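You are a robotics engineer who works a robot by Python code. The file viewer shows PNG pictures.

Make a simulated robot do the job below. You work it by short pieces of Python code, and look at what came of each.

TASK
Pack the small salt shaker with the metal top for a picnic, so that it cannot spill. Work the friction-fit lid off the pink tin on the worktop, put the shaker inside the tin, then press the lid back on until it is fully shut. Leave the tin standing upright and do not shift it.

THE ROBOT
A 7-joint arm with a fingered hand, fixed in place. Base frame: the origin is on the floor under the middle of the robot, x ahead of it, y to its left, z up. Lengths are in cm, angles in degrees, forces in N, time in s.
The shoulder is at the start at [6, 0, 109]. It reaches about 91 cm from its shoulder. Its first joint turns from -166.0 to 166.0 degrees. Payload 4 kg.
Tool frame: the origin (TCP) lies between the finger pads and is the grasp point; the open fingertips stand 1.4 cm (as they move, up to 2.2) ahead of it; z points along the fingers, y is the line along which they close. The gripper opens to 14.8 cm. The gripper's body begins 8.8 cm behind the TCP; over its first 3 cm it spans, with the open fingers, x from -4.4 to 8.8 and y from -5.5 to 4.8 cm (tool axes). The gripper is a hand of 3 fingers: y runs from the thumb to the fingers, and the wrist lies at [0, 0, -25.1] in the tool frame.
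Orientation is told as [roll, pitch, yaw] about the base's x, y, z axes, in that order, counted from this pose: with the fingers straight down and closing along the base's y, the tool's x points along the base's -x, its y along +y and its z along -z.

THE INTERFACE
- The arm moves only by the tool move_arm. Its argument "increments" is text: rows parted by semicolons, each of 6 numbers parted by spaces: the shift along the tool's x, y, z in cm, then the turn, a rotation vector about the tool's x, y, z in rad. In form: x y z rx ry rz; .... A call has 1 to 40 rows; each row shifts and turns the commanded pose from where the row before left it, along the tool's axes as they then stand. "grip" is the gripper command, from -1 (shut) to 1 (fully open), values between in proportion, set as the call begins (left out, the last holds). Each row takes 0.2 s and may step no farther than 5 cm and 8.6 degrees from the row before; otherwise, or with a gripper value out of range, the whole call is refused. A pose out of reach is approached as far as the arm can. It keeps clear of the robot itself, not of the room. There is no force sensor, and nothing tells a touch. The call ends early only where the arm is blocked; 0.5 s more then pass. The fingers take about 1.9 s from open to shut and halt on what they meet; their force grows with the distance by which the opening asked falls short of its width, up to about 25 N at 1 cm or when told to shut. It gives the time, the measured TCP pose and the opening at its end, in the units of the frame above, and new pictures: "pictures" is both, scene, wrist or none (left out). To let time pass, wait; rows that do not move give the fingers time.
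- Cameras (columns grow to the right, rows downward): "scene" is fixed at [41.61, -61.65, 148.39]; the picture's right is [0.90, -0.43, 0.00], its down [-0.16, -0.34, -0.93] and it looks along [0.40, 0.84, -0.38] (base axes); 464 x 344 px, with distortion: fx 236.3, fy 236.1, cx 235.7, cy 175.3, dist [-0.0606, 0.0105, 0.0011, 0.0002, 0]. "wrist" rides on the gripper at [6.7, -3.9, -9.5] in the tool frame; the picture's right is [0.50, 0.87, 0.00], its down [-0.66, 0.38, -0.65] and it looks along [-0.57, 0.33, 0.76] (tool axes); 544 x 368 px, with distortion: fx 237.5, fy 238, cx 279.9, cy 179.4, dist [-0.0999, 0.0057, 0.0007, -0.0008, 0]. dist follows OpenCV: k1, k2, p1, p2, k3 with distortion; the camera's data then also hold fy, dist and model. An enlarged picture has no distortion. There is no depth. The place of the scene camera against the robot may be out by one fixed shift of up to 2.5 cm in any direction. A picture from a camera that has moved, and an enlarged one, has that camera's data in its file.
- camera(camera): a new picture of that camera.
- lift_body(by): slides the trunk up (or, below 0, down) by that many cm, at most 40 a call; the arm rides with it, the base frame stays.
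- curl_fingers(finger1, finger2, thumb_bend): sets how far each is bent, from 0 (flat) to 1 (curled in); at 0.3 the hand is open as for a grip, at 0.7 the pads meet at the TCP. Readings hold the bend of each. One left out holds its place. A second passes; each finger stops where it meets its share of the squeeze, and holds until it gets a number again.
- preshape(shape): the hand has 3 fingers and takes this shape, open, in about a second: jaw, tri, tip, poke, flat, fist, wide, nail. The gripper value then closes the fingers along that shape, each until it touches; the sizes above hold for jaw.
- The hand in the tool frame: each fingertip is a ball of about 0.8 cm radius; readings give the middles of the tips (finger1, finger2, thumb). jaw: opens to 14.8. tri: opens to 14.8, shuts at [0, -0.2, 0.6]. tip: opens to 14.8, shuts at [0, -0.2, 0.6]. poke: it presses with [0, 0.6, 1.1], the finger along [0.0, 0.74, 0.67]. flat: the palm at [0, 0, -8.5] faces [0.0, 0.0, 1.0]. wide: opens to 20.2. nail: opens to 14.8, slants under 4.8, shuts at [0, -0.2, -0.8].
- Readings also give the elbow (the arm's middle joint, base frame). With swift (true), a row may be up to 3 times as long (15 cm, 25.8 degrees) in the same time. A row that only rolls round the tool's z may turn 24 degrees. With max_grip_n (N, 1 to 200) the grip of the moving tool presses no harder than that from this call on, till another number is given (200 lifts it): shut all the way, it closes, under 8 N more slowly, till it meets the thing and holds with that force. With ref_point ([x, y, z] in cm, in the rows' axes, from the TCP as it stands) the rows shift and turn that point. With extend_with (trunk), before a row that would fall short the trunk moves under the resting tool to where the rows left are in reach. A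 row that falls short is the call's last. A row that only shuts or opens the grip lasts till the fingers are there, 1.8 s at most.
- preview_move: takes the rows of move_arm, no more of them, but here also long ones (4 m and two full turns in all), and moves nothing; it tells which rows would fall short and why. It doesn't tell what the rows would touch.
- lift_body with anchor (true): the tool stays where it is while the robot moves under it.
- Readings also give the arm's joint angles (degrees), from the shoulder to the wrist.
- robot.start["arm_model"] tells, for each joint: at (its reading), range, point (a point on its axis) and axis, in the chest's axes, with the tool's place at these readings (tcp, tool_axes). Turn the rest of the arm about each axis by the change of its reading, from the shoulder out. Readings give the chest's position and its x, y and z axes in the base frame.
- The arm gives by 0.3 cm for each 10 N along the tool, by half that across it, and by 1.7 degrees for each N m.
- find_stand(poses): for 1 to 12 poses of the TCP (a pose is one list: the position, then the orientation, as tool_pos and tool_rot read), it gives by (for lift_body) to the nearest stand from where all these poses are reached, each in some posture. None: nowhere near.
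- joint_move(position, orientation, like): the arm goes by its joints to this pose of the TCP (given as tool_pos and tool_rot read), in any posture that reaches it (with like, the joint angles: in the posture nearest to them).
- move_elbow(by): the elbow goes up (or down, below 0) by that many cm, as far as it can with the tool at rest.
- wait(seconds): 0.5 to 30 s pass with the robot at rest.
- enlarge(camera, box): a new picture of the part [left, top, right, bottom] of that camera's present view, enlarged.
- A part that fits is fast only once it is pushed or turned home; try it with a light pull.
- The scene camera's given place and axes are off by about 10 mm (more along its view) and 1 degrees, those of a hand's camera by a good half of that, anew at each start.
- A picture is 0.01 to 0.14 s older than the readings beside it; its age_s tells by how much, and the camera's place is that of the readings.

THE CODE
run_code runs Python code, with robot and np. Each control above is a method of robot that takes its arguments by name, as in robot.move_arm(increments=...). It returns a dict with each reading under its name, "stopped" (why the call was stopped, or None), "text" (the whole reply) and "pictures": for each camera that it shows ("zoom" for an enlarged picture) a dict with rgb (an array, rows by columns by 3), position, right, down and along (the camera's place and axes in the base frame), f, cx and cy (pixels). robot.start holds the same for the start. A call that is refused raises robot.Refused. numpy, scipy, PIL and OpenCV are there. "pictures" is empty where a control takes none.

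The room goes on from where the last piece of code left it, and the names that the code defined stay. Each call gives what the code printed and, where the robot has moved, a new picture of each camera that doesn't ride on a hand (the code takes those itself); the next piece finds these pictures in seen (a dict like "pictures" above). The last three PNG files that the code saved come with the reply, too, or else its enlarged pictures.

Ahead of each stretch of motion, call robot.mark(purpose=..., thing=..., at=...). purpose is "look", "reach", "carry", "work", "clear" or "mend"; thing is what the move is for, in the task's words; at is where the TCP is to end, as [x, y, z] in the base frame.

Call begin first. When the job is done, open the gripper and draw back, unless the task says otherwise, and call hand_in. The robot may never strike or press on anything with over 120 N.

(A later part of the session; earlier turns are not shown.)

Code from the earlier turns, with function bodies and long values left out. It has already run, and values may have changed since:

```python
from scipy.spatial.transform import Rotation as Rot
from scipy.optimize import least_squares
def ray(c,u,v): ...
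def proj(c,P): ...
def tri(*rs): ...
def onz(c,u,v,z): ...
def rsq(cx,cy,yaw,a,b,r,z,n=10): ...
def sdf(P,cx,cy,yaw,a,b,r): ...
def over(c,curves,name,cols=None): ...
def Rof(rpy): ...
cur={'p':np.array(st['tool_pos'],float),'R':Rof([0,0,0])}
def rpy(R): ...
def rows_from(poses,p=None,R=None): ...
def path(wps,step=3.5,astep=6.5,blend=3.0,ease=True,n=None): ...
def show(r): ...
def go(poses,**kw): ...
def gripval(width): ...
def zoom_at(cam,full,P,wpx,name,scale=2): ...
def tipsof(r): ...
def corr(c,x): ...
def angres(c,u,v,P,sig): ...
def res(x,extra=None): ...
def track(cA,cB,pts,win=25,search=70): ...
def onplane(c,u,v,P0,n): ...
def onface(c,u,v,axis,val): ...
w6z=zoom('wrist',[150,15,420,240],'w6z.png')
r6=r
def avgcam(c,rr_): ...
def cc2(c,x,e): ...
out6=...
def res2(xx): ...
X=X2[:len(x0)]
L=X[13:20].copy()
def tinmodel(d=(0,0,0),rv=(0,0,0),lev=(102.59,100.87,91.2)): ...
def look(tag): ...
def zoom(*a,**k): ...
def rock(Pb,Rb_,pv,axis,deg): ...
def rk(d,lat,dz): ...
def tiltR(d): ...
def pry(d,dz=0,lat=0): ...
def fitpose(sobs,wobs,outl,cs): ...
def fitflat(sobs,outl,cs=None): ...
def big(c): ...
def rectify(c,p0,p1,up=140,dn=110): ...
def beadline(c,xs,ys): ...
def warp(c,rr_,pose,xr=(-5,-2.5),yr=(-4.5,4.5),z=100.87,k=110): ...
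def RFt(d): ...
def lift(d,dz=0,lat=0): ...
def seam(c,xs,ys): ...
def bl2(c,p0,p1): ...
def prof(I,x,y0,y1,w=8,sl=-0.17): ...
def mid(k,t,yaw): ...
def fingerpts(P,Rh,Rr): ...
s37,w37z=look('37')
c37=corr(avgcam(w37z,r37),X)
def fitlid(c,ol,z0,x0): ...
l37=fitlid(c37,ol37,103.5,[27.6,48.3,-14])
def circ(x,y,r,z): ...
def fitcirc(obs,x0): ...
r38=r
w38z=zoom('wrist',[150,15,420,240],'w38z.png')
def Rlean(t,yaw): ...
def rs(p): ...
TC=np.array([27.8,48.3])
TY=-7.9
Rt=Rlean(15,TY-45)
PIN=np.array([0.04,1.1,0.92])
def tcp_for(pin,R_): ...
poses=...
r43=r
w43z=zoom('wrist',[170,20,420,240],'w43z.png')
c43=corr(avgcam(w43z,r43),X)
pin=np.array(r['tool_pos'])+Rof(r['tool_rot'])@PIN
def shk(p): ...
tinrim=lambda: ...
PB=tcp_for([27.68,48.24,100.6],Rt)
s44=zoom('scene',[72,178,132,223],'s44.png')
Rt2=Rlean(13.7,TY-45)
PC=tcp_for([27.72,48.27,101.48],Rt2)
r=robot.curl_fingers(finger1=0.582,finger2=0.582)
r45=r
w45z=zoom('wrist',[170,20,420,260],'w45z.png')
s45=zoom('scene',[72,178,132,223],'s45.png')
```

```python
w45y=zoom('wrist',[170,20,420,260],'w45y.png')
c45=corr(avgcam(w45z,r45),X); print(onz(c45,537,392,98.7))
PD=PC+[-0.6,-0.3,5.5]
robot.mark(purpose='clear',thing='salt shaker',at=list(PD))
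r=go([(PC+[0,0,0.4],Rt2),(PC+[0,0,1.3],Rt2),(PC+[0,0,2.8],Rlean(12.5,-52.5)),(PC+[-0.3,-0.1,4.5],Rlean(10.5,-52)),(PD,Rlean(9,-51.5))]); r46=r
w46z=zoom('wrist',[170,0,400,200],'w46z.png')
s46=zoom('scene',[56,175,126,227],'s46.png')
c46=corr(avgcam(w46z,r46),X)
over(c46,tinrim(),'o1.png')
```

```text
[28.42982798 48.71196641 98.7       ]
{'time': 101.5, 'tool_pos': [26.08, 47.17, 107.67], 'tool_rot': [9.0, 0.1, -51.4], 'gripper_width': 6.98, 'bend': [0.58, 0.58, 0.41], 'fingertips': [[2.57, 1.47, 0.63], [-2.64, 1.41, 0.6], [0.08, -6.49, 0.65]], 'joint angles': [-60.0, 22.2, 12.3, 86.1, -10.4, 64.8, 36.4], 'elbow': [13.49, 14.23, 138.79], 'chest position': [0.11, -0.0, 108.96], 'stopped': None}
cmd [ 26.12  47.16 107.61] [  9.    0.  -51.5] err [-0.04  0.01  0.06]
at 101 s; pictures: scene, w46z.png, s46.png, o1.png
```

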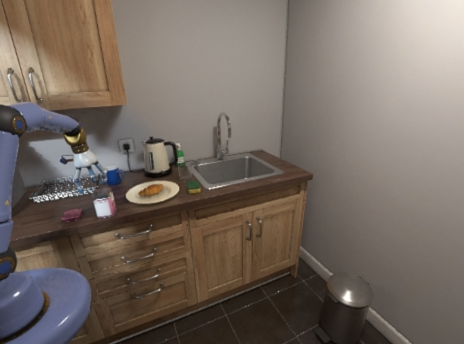

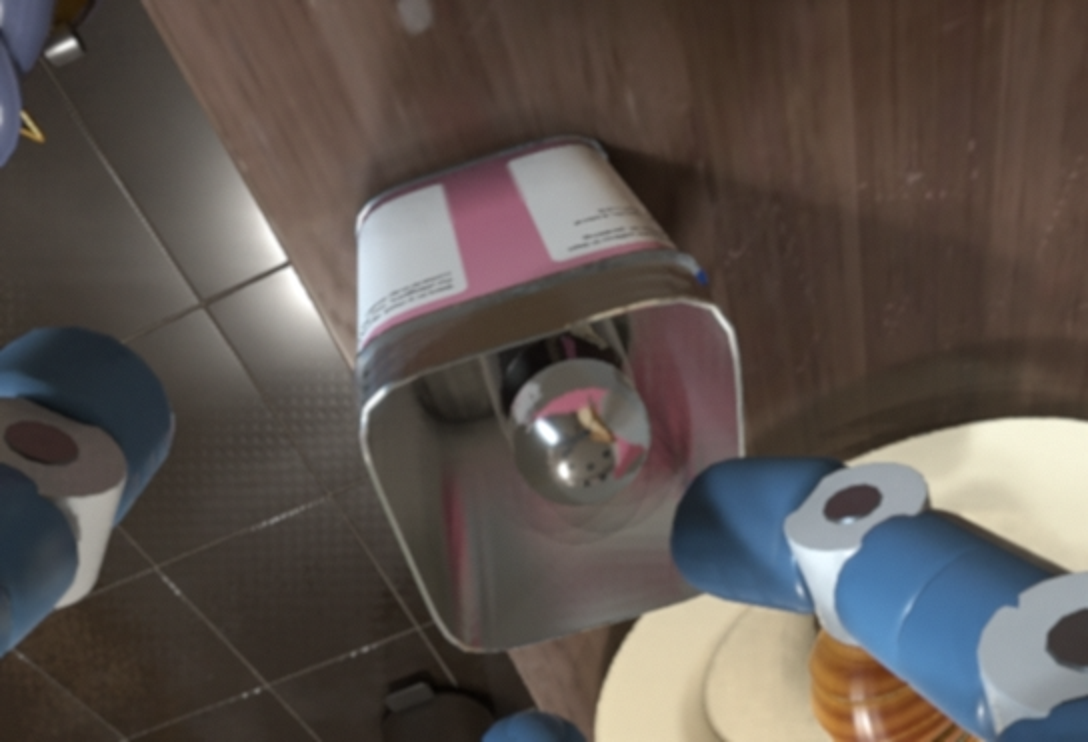

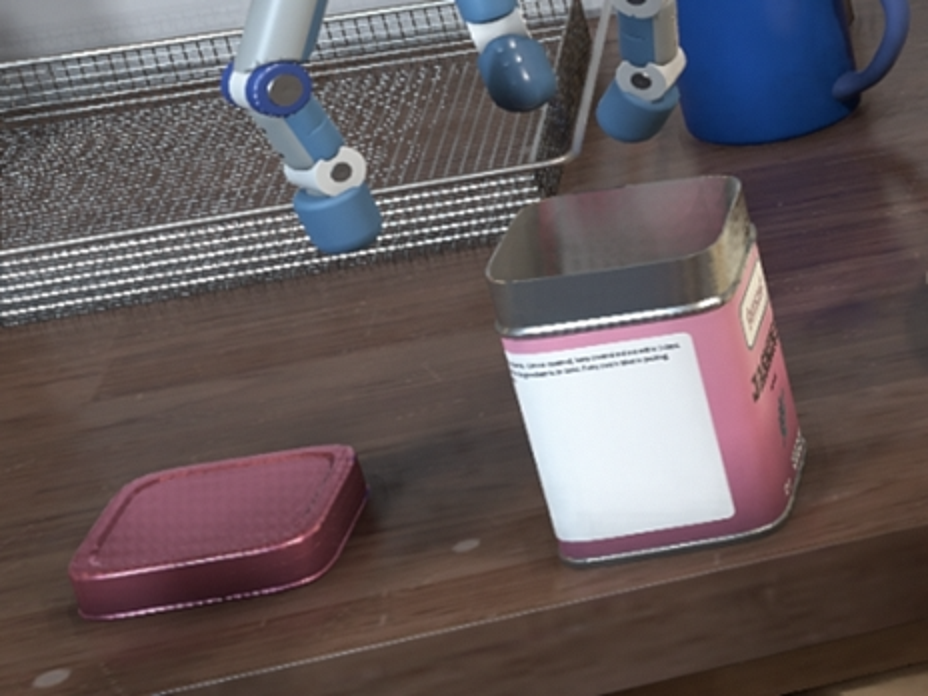

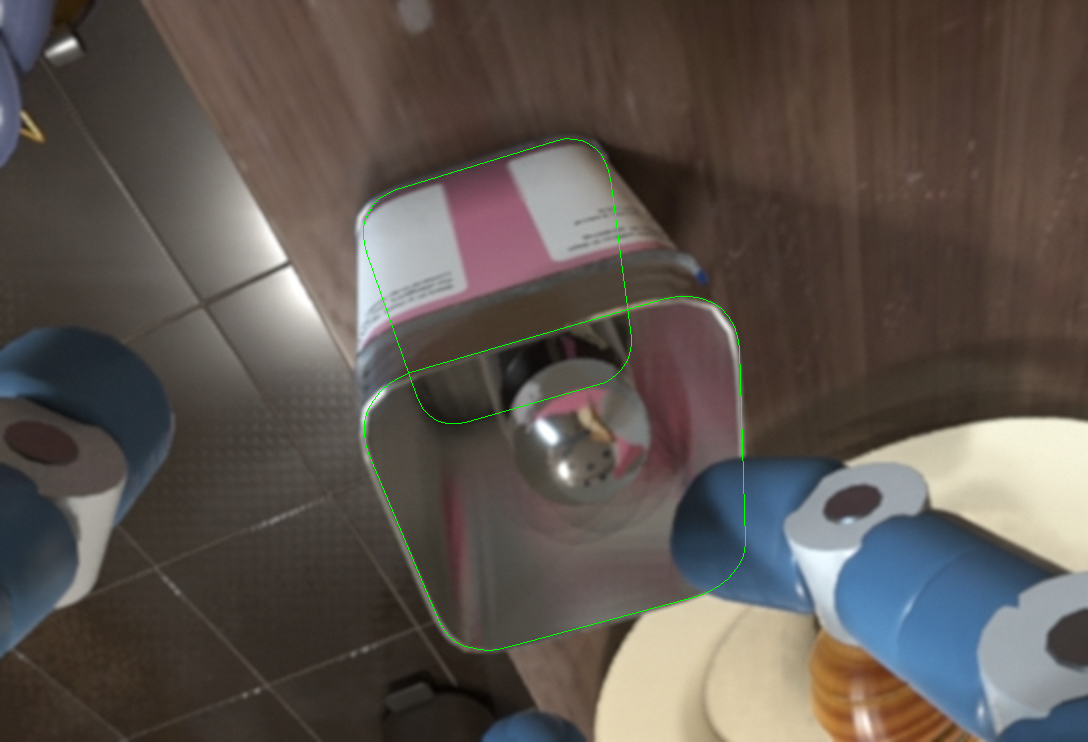

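```python
print('cap top',tri(ray(c45,565,444),ray(c46,597,468)))
c=corr(s46,X)
olL=[(70,568),(90,532),(118,492),(145,474),(230,459),(320,445),(352,447),(345,482),(322,520),(290,542),(180,565),(100,578)]
P=np.array([onz(c,u,v,92.84) for u,v in olL]); f=least_squares(lambda p:sdf(P,*p,*L[3:6]),[13.4,52.2,-7]); print(f.x.round(2),f.fun.round(2))
c38=corr(avgcam(w38z,r38),X)
l38=fitlid(c38,[(260,360),(270,420),(296,490),(336,580),(366,641),(398,665),(450,671),(550,664),(650,655),(720,643),(754,616),(771,560),(786,450),(794,335)],92.9,[13.4,52.2,-7])
LC=np.array([13.4,52.2]); LY=-7.0
Rg=Rof([0,0,LY-45]); dg=-Rg[:,1]
GL=np.r_[LC,92.68]+0.45*dg
robot.mark(purpose='reach',thing='lid of the pink tin',at=list(GL))
poses=path([([19,49.8,107.5],Rlean(4,-52)),(GL+[0,0,8],Rg),(GL+[0,0,3.5],Rg)],step=3.0,blend=2.5)
for P,R_ in poses:
    F=fingerpts(P,R_,6.6); d=sdf(F,*TC,TY,3.8,3.8,1.4); d=np.hypot(np.maximum(d,0),np.maximum(F[:,2]-102.4,0)); print(round(d.min()-1.1,1),end=' ')
```

```text
cap top (array([ 28.5 ,  48.93, 100.48]), [0.09, 0.09])
[13.16 52.15 -6.21] [-0.07 -0.02 -0.08  0.07 -0.01 -0.   -0.04  0.05 -0.07 -0.12  0.06  0.07]
[13.24 52.21 -6.03 92.95] 0.05
4.0 3.9 3.7 2.8 1.3 1.6 2.9 3.4 3.4 3.4
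at 101 s; pictures: none, as the robot has not moved
```

```python
print('cap range by size',2*w46z['f']*3.26/139, onz(c46,581,432,98.5), np.linalg.norm(onz(c46,581,432,98.5)-c46['position']))
LC=np.array([13.21,52.2]); LY=-6.1
Rg=Rof([0,0,LY-45]); dg=-Rg[:,1]
GL=np.r_[LC,92.62]+0.42*dg
robot.mark(purpose='reach',thing='lid of the pink tin',at=list(GL))
poses=path([([18.5,49.8,107.5],Rlean(4,-51)),(GL+[0,0,9],Rg),(GL+[0,0,0.3],Rg)],step=3.0,blend=2.5)
r=go(poses,grip=gripval(11.4)); r47=r
w47z=zoom('wrist',[150,15,420,240],'w47z.png'); c47=corr(avgcam(w47z,r47),X)
s47=zoom('scene',[52,190,97,224],'s47.png')
over(c47,[rsq(*LC,LY,*L[3:6],92.86),rsq(*LC,LY,*L[3:6],91.15)]+[circ(*p[:2],0.8,p[2]) for p in tipsof(r)],'o1.png'); print(tipsof(r))
```

```text
cap range by size 18.828258992805754 [28.69212471 48.9654997  98.5       ] 20.758252506063386
{'time': 104.0, 'tool_pos': [12.86, 52.01, 92.96], 'tool_rot': [0.0, 0.2, -51.3], 'gripper_width': 11.1, 'bend': [0.39, 0.39, 0.4], 'fingertips': [[5.58, 3.27, 0.59], [-5.57, 3.4, 0.58], [0.08, -6.49, 0.65]], 'joint angles': [-74.0, 38.4, 12.5, 86.5, -9.4, 56.0, 50.3], 'elbow': [11.69, 23.0, 133.02], 'chest position': [0.11, -0.01, 108.92], 'stopped': None}
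cmd [12.88 51.94 92.92] [  0.    0.  -51.1] err [-0.02  0.07  0.04]
[[11.92188699 58.41092591 92.38948143]
 [18.99477791 49.79043419 92.36056061]
 [ 7.74356892 48.01637995 92.31028321]]
at 104 s; pictures: scene, w47z.png, s47.png, o1.png
```

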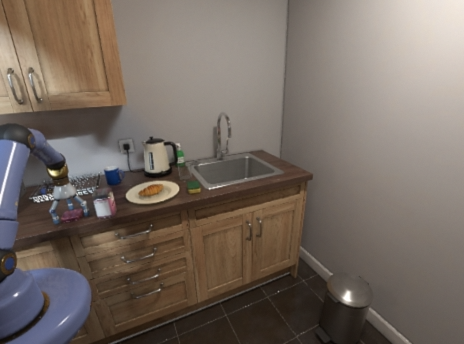

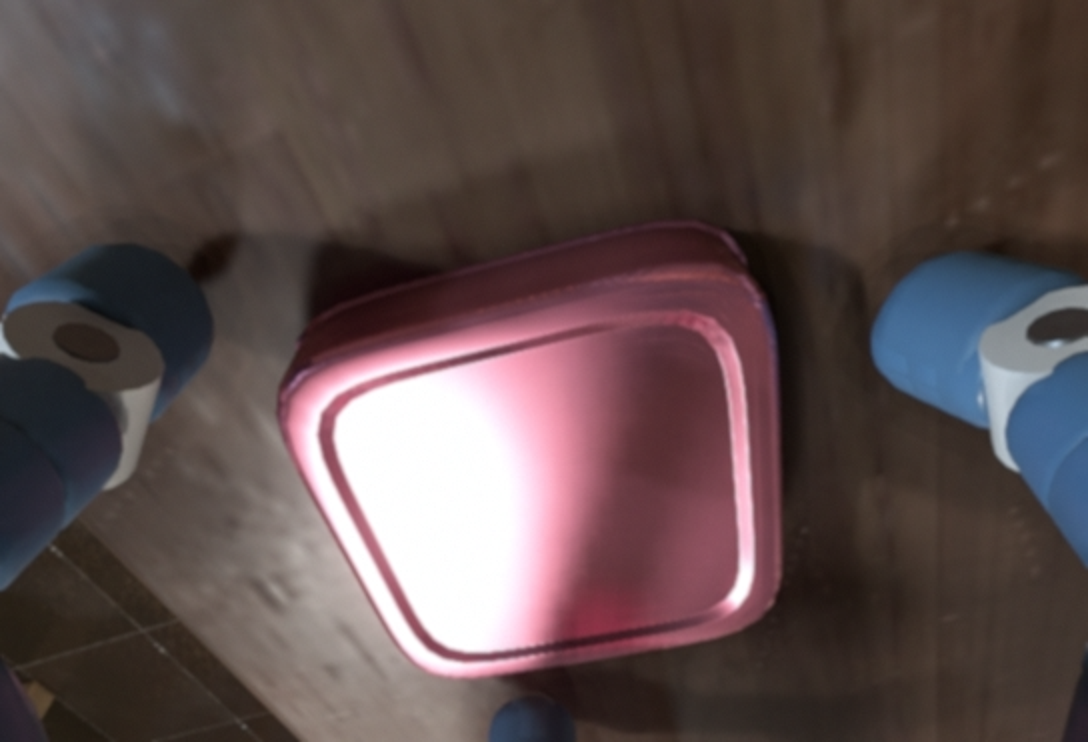

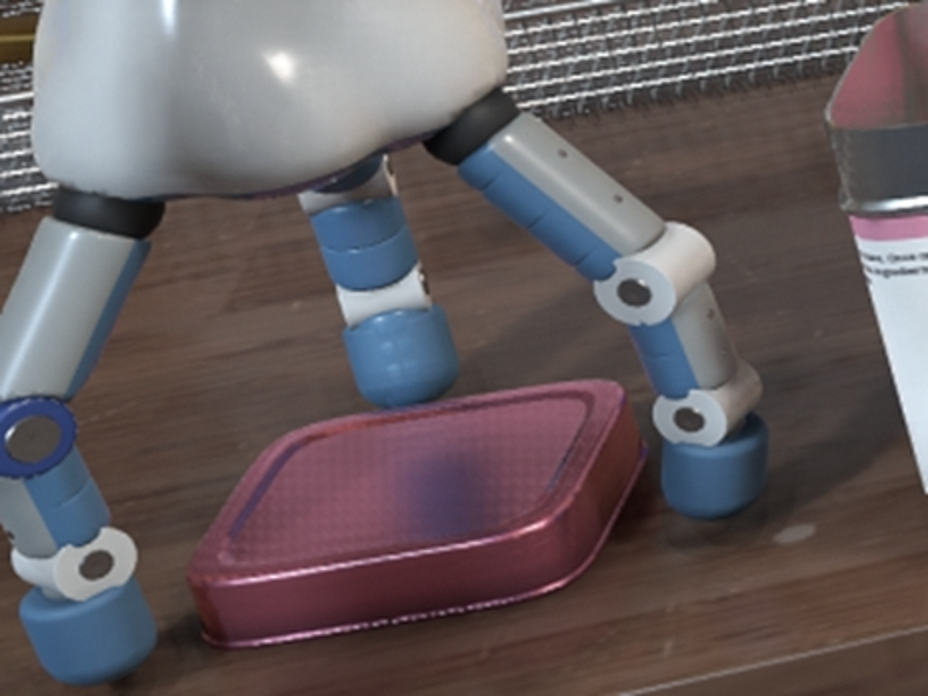

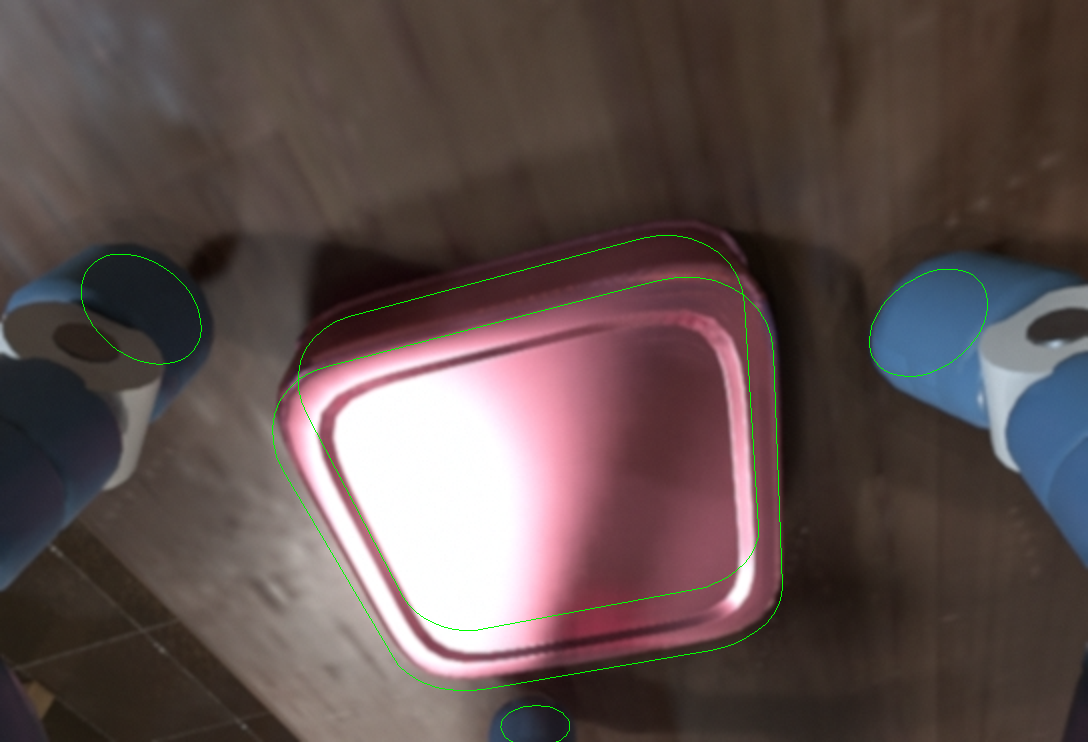

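```python
GL=GL+[-0.17,0.08,0.05]
robot.mark(purpose='reach',thing='lid of the pink tin',at=list(GL))
r=go([(GL,Rg)]*13,grip=-1,max_grip_n=22); r48=r
w48z=zoom('wrist',[150,15,420,240],'w48z.png')
s48=zoom('scene',[52,190,97,224],'s48.png')
```

```text
{'time': 106.9, 'tool_pos': [12.67, 52.1, 92.74], 'tool_rot': [0.0, 0.2, -51.3], 'gripper_width': 8.23, 'bend': [0.52, 0.47, 0.46], 'fingertips': [[3.62, 2.05, 0.55], [-4.37, 2.66, 0.55], [0.09, -5.19, 0.63]], 'joint angles': [-74.2, 38.7, 12.5, 86.4, -9.4, 55.8, 50.5], 'elbow': [11.63, 22.9, 132.87], 'chest position': [0.11, -0.01, 108.92], 'stopped': None}
cmd [12.71 52.02 92.67] [  0.    0.  -51.1] err [-0.04  0.08  0.07]
at 107 s; pictures: scene, w48z.png, s48.png
```

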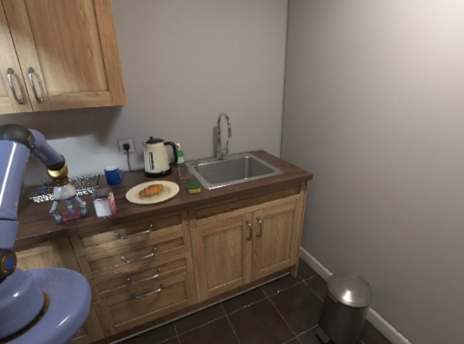

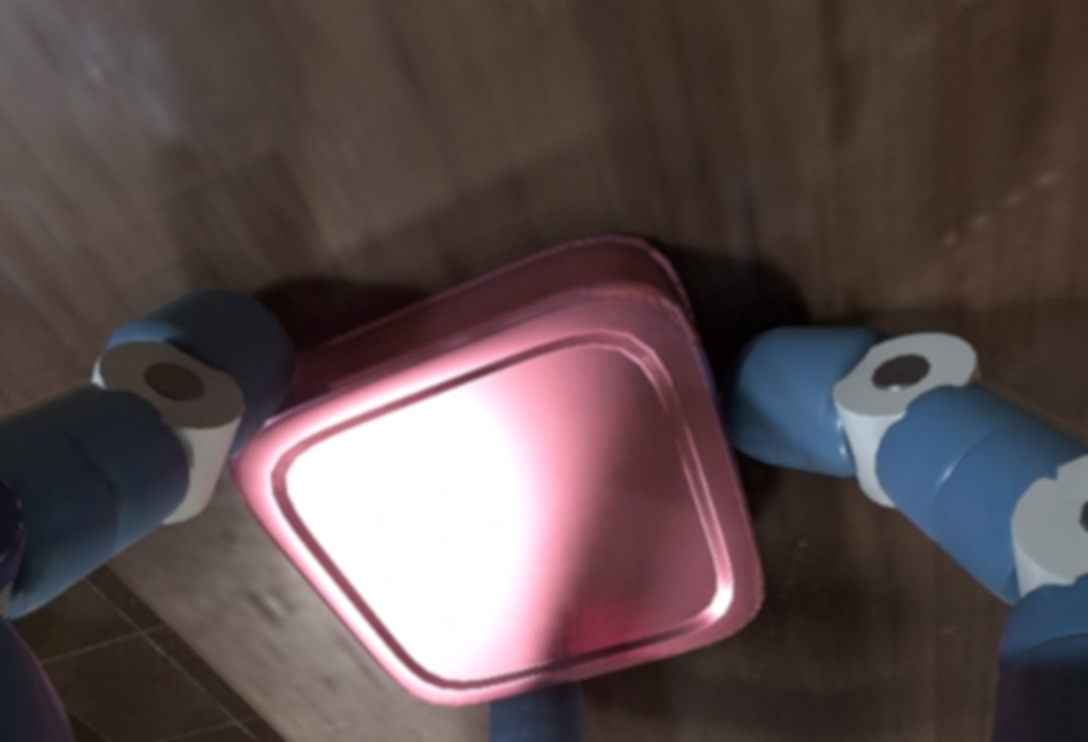

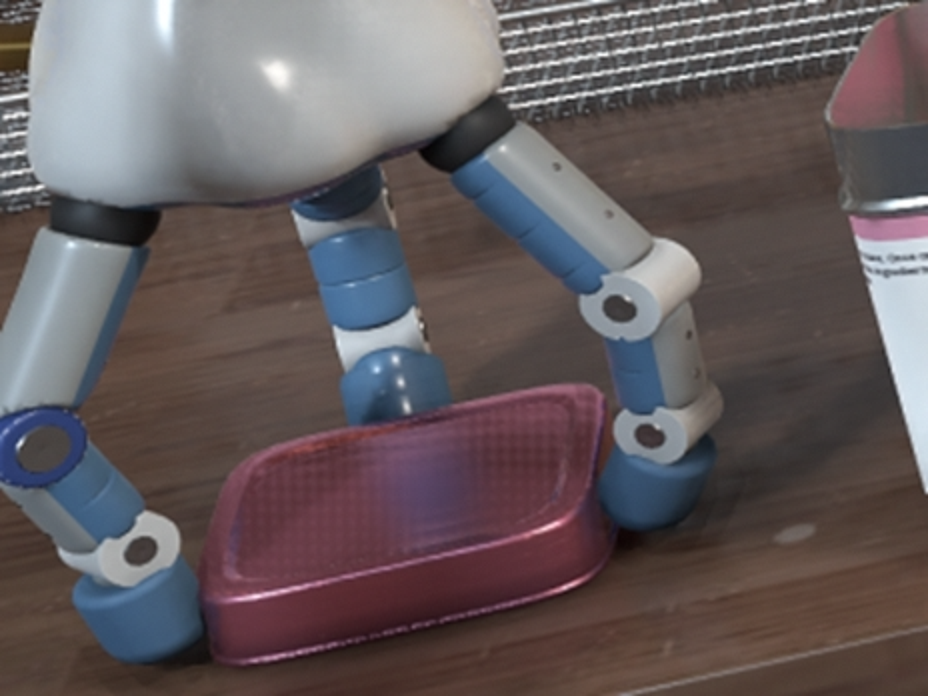

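```python
c48=corr(avgcam(w48z,r48),X)
l48=fitlid(c48,[(231,468),(250,510),(310,585),(380,665),(415,697),(455,705),(520,694),(620,665),(710,641),(750,620),(764,585),(750,500),(725,410)],92.9,[13.2,52,0])
Ph=np.array(r48['tool_pos']); Rh=Rof(r48['tool_rot'])
inh=Rh.T@(np.r_[l48[:2],92.88]-Ph); dyaw=l48[2]-r48['tool_rot'][2]; print(inh,dyaw)
TC=np.array([27.75,48.28]); TY=-7.6
Rc=Rof([0,0,TY-dyaw]); PT=np.r_[TC,102.62+1.5+1.1]-Rc@inh; print(PT)
robot.mark(purpose='carry',thing='lid of the pink tin',at=list(PT-[0,0,2.6]))
c0=dict(cur); cur['p']=GL+[0,0,0.5]
tail=path([(GL+[0,0,8],Rg),([16.5,50.8,106.5],Rof([0,0,-54])),(PT+[-1,0.2,1.0],Rc),(PT,Rc)],step=3.0,blend=2.5); cur.update(c0)
poses=[(GL+[0,0,0.5],Rg)]+tail
for P,R_ in poses:
    F=fingerpts(P,R_,5.3); d=sdf(F,*TC,TY,3.8,3.8,1.4); d=np.hypot(np.maximum(d,0),np.maximum(F[:,2]-102.4,0)); lc=P+R_@inh
    print(round(d.min()-1.0,1),round(np.linalg.norm(lc[:2]-TC),1),round(lc[2]-1.78-102.35,1),end=' | ')
r=go(poses); r49=r
w49z=zoom('wrist',[150,15,420,240],'w49z.png')
s49=zoom('scene',[72,178,132,223],'s49.png'); print(track(s37,s49,[(553,345),(607,554),(413,587)],win=18))
s49z=zoom('scene',[86,178,122,205],'s49z.png')
```

```text
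[12.98 51.81  1.66 92.8 ] 0.06
[-0.41848758  0.05793066 -0.14146166] 52.955390756389285
[ 27.49383124  48.61595443 105.07853834]
5.1 15.1 -10.8 | 5.1 15.1 -9.7 | 5.1 15.1 -7.2 | 4.9 15.0 -4.4 | 4.3 14.1 -1.9 | 3.2 12.6 0.4 | 2.7 10.7 2.0 | 2.4 8.2 2.4 | 2.3 5.4 2.3 | 2.1 2.7 2.1 | 1.7 0.6 1.7 | 1.2 0.0 1.1 | {'time': 109.8, 'tool_pos': [27.4, 48.51, 105.09], 'tool_rot': [0.1, -0.2, -60.8], 'gripper_width': 8.22, 'bend': [0.53, 0.47, 0.46], 'fingertips': [[3.52, 1.97, 0.58], [-4.48, 2.51, 0.6], [-0.01, -5.31, 0.58]], 'joint angles': [-60.1, 32.4, 9.6, 73.8, -5.5, 74.3, 40.5], 'elbow': [15.85, 18.81, 135.32], 'chest position': [0.1, -0.0, 108.92], 'stopped': None}
cmd [ 27.49  48.62 105.08] [  0.    0.  -60.6] err [-0.09 -0.11  0.01]
[(-1, -1, 0.99), (-2, -1, 1.0), (-1, -2, 1.0)]
at 110 s; pictures: scene, w49z.png, s49.png, s49z.png
```

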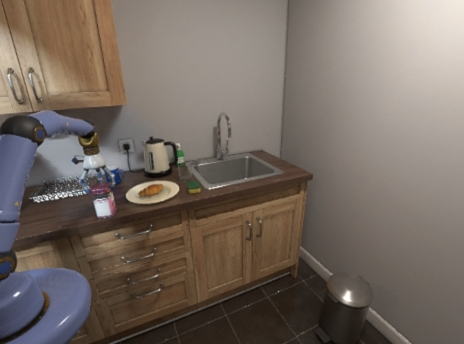

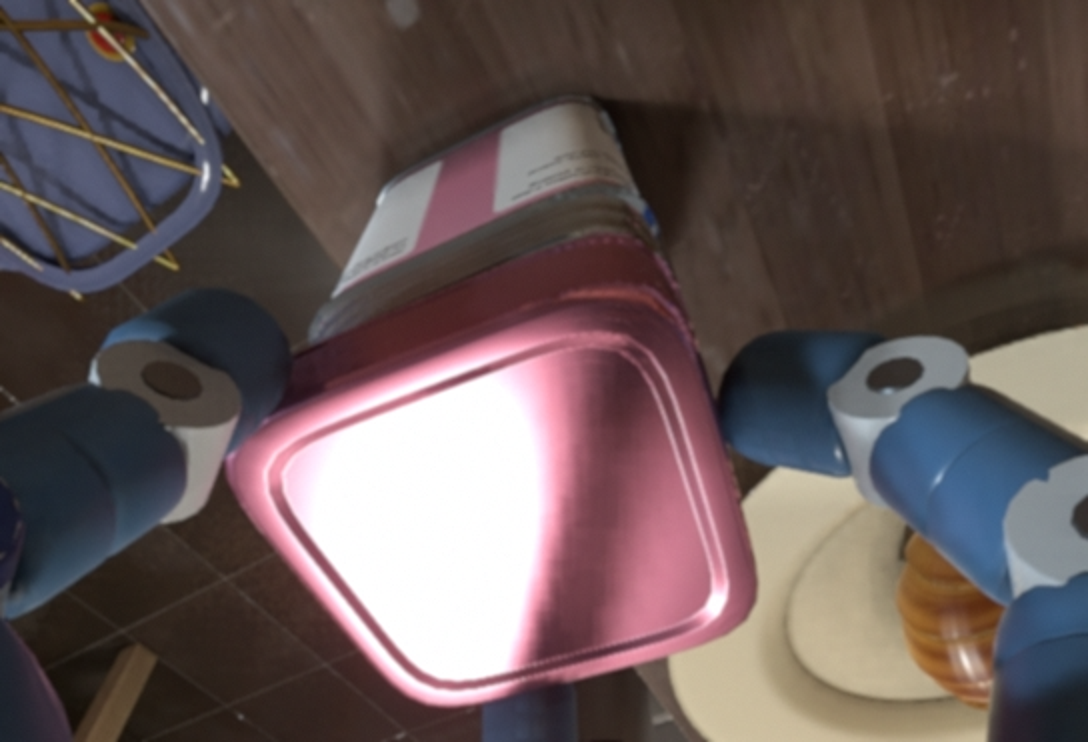

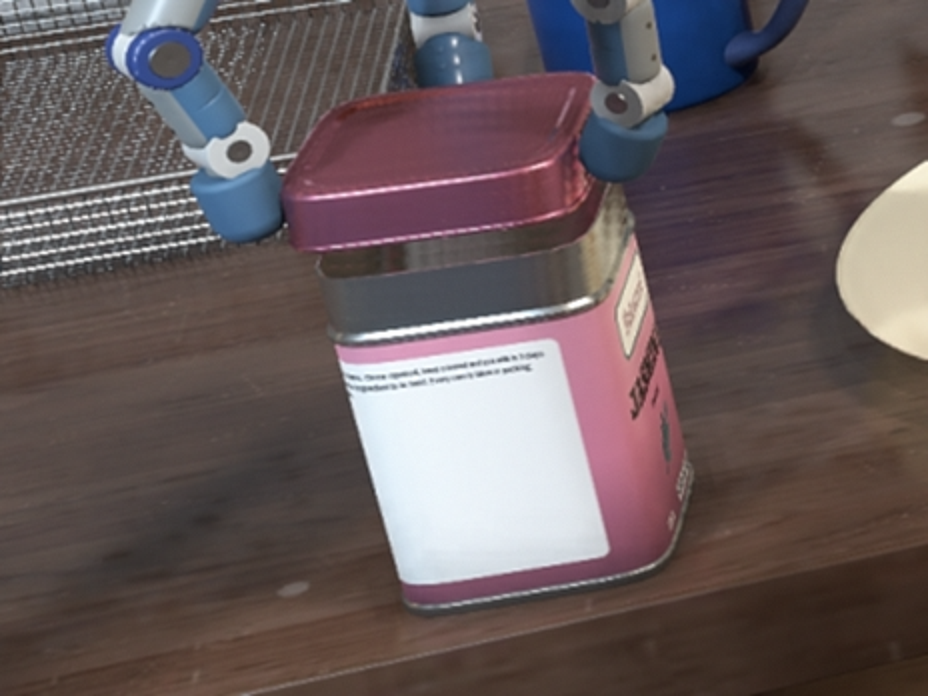

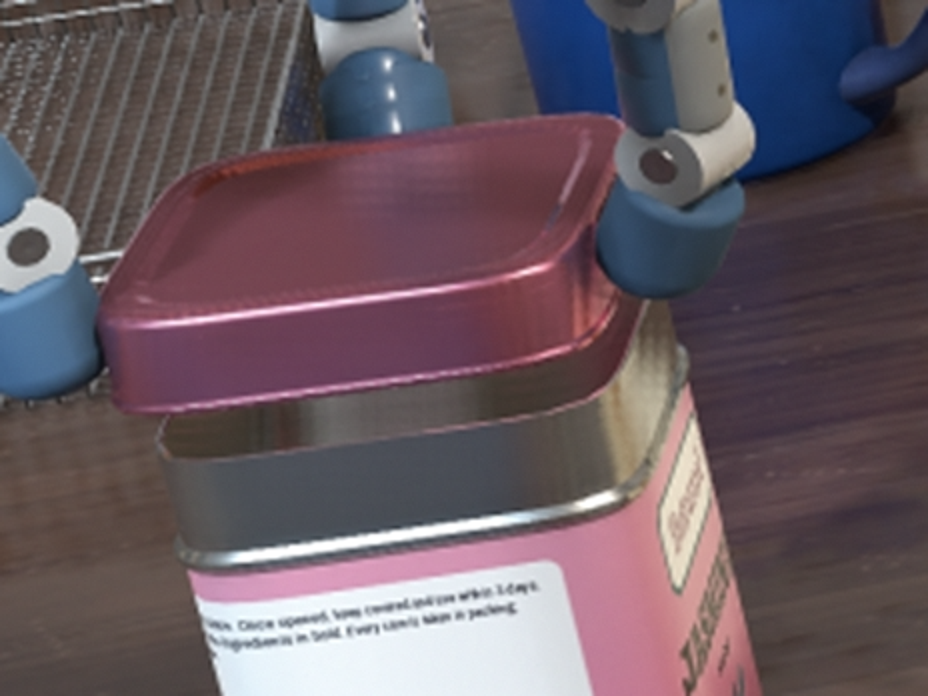

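```python
def Rz(a): return Rot.from_euler('z',a,degrees=True).as_matrix()
cr=corr(avgcam(w6z,r6),X)
P=np.array([onz(cr,u,v,102.59) for u,v in out6]); lr=least_squares(lambda p:sdf(P,*p,*L[3:6]),[28,49,0]).x
n=Rz(lr[2])[:,0]; C0=np.r_[lr[:2],0]
LAB=np.array([Rz(lr[2]).T@(onplane(cr,u,v,C0-3.62*n,n)-C0) for u,v in [(458,172),(528,150),(434,285),(535,255)]]); print(lr.round(2),LAB.round(2))
def tinfit(c,uv,x0):
    f=least_squares(lambda p:(proj(c,LAB@Rz(p[2]).T+[p[0],p[1],0])-np.array(uv)).ravel(),x0); return f.x.round(2),f.fun.round(1)
print('ref37 tin',tinfit(c37,[(482,118),(555,107),(466,205),(570,191)],[27.8,48.3,-8]),'lid',l37.round(2))
c49=corr(avgcam(w49z,r49),X)
ol49=[(228,470),(247,512),(305,585),(375,665),(412,698),(450,707),(510,695),(610,666),(705,641),(745,620),(757,585),(745,500),(720,410)]
print('tin',tinfit(c49,[(442,160),(500,128),(414,250),(495,213)],[27.8,48.3,-8]))
l49=fitlid(c49,ol49,105,[27.8,48.3,-8])
cs=corr(s49z,X)
rimp=[(157,435),(165,455),(200,460),(300,453),(400,440),(500,423),(560,408),(600,392),(625,355)]
P=np.array([onz(cs,u,v,102.33) for u,v in rimp]); f=least_squares(lambda p:sdf(P,*p,3.58,3.58,1.27),[27.7,48.3,-7]); print('scene rim',f.x.round(2),f.fun.round(2))
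botp=[(112,400),(135,414),(200,410),(300,398),(400,385),(500,369),(560,354),(600,336)]
topp=[(200,168),(260,150),(400,132),(560,114),(600,115),(150,205),(120,265),(100,305)]
def rs(p): return np.r_[sdf(np.array([onz(cs,u,v,p[3]-1.72) for u,v in botp]),*p[:3],3.83,3.83,1.48),sdf(np.array([onz(cs,u,v,p[3]) for u,v in topp]),*p[:3],*L[3:6]),3*sdf(np.array([onz(c49,u,v,p[3]) for u,v in ol49]),*p[:3],*L[3:6])]
f=least_squares(rs,[27.7,48.3,-7,105]); print('joint lid',f.x.round(2),f.fun.round(2)); lj=f.x
over(cs,[rsq(*lj[:3],*L[3:6],lj[3]),rsq(*lj[:3],3.83,3.83,1.48,lj[3]-1.72),rsq(*lj[:3],3.58,3.58,1.27,102.33)],'o1.png')
over(c49,[rsq(*lj[:3],*L[3:6],lj[3]),rsq(*lj[:3],3.83,3.83,1.48,lj[3]-1.72),rsq(*lj[:3],3.75,3.75,1.4,100.55),rsq(*lj[:3],3.68,3.68,1.35,91.27)],'o2.png')
```

```text
[28.3  49.4  -1.73] [[-3.62 -0.97 92.17]
 [-3.62  0.8  91.96]
 [-3.62 -0.88 99.61]
 [-3.62  0.87 99.43]]
ref37 tin (array([27.78, 48.22, -8.3 ]), array([-1.7, -0.7, -3.4,  0.1,  2.6,  0.4,  0.9, -0. ])) lid [ 27.98  48.19  -6.83 103.44]
tin (array([27.77, 48.38, -7.86]), array([-1. , -0.3, -0.1,  1.9,  0.6,  0.3,  0.2, -1.5]))
[ 27.68  48.15  -8.07 105.04] 0.08
scene rim [27.63 48.35 -6.72] [ 0.01 -0.07 -0.11  0.12  0.15  0.02 -0.14 -0.04  0.02]
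joint lid [ 27.57  48.21  -8.16 105.13] [ 0.01  0.01 -0.13 -0.1  -0.11 -0.25 -0.23 -0.05 -0.14 -0.08 -0.01 -0.04 -0.11  0.05 -0.08 -0.12 -0.29 -0.13  0.04 -0.08  0.07  0.2   0.1  -0.16 -0.17 -0.06
 -0.39  0.03 -0.04]
at 110 s; pictures: o1.png, o2.png
```

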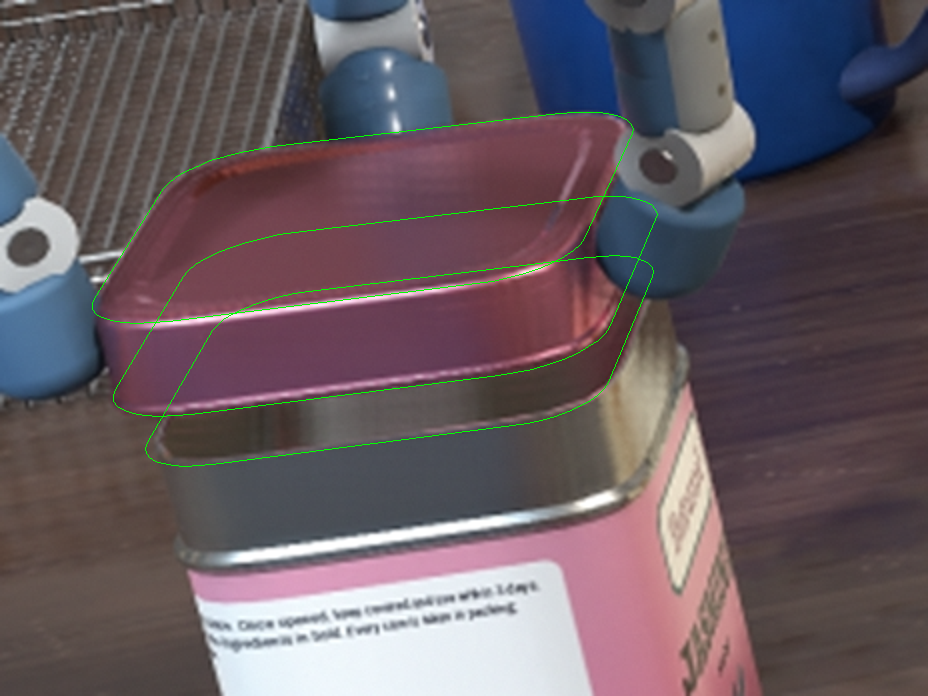

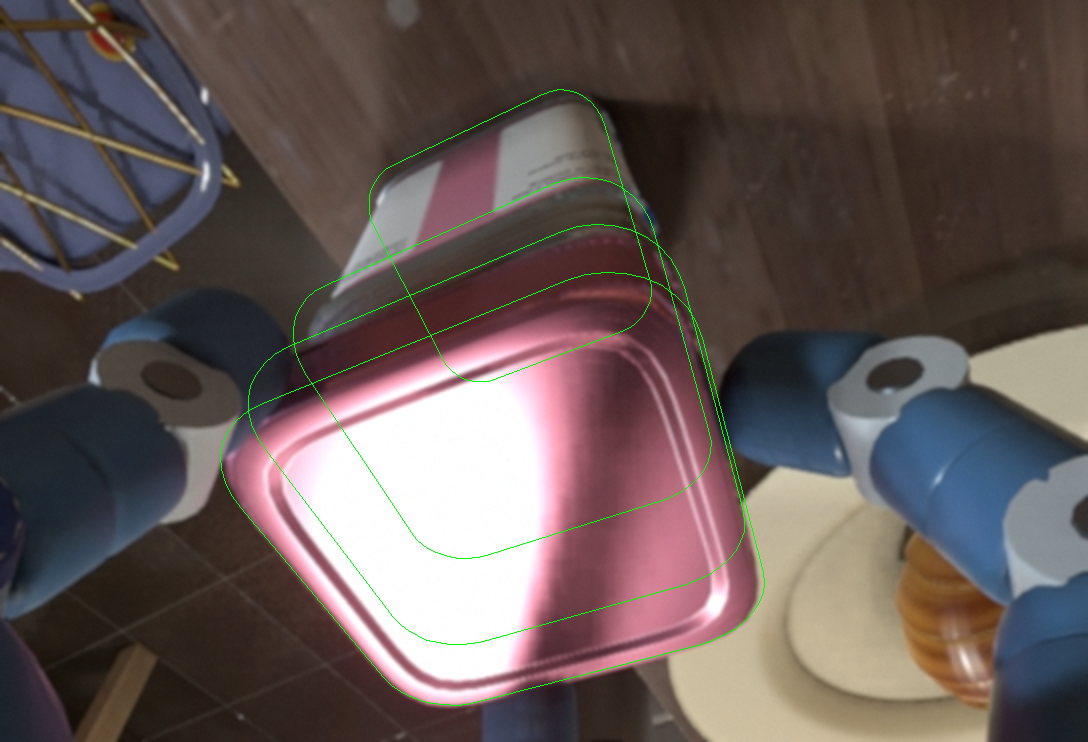

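```python
Rc2=Rof([0,0,-60.1]); PT2=PT+[0.12,0.2,0]
robot.mark(purpose='work',thing='lid of the pink tin',at=list(PT2-[0,0,2.6]))
r=go([(PT+[0.08,0.14,-0.2],Rof([0,0,-60.3])),(PT2-[0,0,0.5],Rc2),(PT2-[0,0,0.8],Rc2),(PT2-[0,0,1.05],Rc2),(PT2-[0,0,1.3],Rc2),(PT2-[0,0,1.5],Rc2)]); r50=r
w50z=zoom('wrist',[150,15,420,240],'w50z.png')
s50=zoom('scene',[72,178,132,223],'s50.png'); print(track(s37,s50,[(553,345),(607,554),(413,587)],win=18))
s50z=zoom('scene',[86,178,122,205],'s50z.png')
```

```text
{'time': 111.4, 'tool_pos': [27.6, 48.83, 103.67], 'tool_rot': [0.1, -0.2, -60.3], 'gripper_width': 8.22, 'bend': [0.53, 0.47, 0.45], 'fingertips': [[3.52, 1.97, 0.58], [-4.41, 2.39, 0.61], [-0.01, -5.31, 0.58]], 'joint angles': [-60.1, 33.5, 9.7, 74.5, -5.8, 72.5, 40.2], 'elbow': [16.35, 18.99, 134.85], 'chest position': [0.11, -0.01, 108.92], 'stopped': None}
cmd [ 27.61  48.82 103.58] [  0.    0.  -60.1] err [-0.01  0.01  0.09]
[(-1, -1, 0.99), (-2, -1, 1.0), (-1, -2, 1.0)]
at 111 s; pictures: scene, w50z.png, s50.png, s50z.png
```

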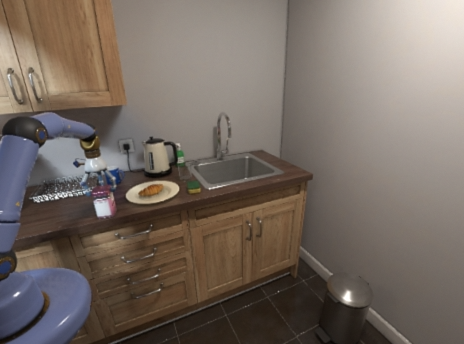

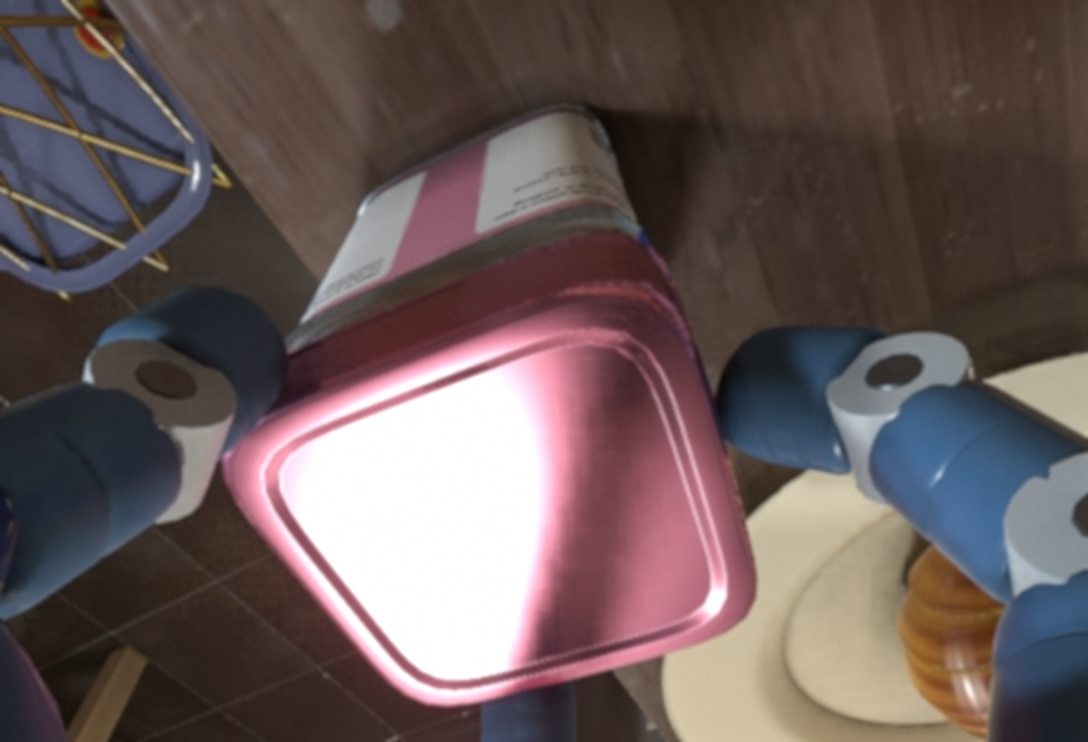

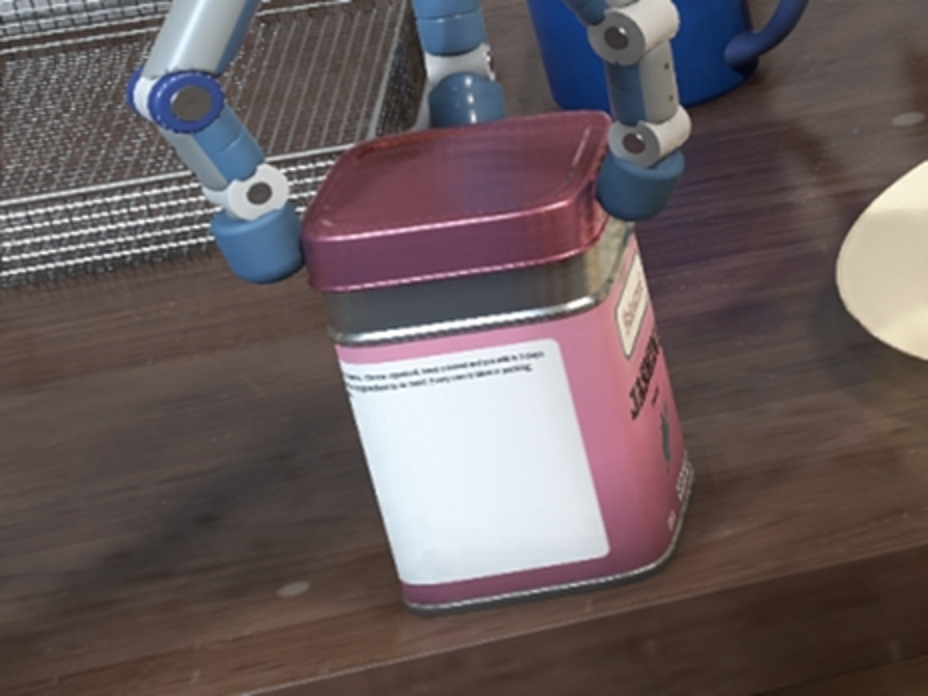

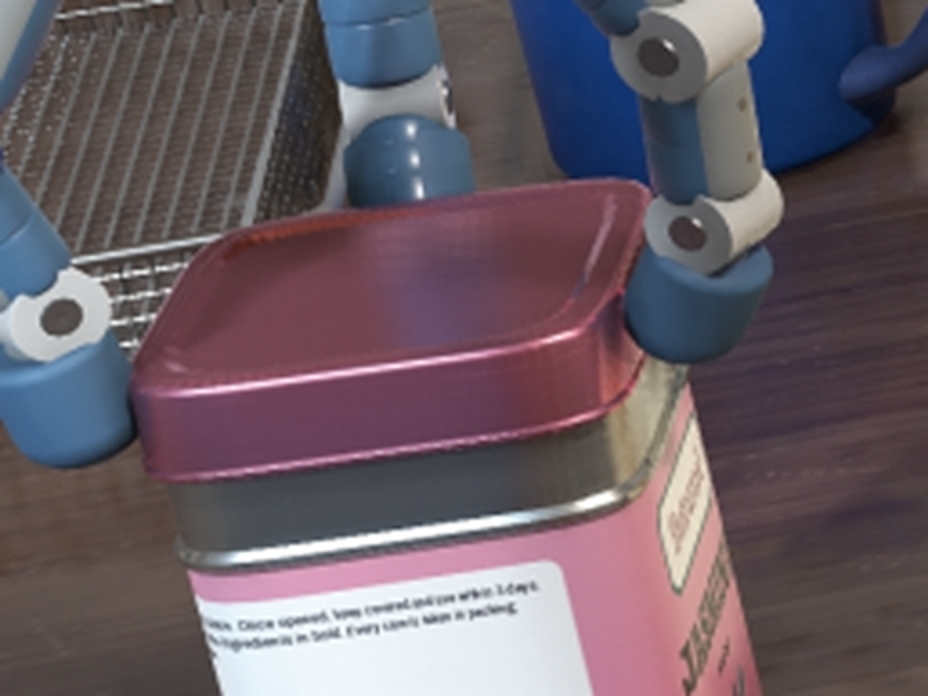

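```python
PH=np.array([PT2[0]+0.05,PT2[1],101.7])
robot.mark(purpose='work',thing='lid of the pink tin',at=list(PH))
r=go([(np.r_[PH[:2],z],Rc2) for z in (103.3,102.95,102.6,102.3,102.0,101.8,101.7,101.7)]); r51=r
w51z=zoom('wrist',[150,15,420,240],'w51z.png')
s51=zoom('scene',[72,178,132,223],'s51.png'); print(track(s37,s51,[(553,345),(607,554),(413,587)],win=18))
s51z=zoom('scene',[88,180,124,207],'s51z.png')
```

```text
{'time': 113.2, 'tool_pos': [27.61, 48.81, 102.5], 'tool_rot': [0.1, -0.2, -60.3], 'gripper_width': 8.22, 'bend': [0.53, 0.47, 0.45], 'fingertips': [[3.49, 2.02, 0.53], [-4.51, 2.34, 0.59], [-0.01, -5.31, 0.58]], 'joint angles': [-60.1, 34.1, 9.6, 75.8, -5.9, 70.6, 40.3], 'elbow': [16.33, 19.27, 134.73], 'chest position': [0.07, -0.06, 108.88], 'stopped': None}
cmd [ 27.66  48.82 101.7 ] [  0.    0.  -60.1] err [-0.05 -0.01  0.8 ]
[(-2, -1, 0.99), (-2, -1, 1.0), (-1, -2, 1.0)]
at 113 s; pictures: scene, w51z.png, s51.png, s51z.png
```

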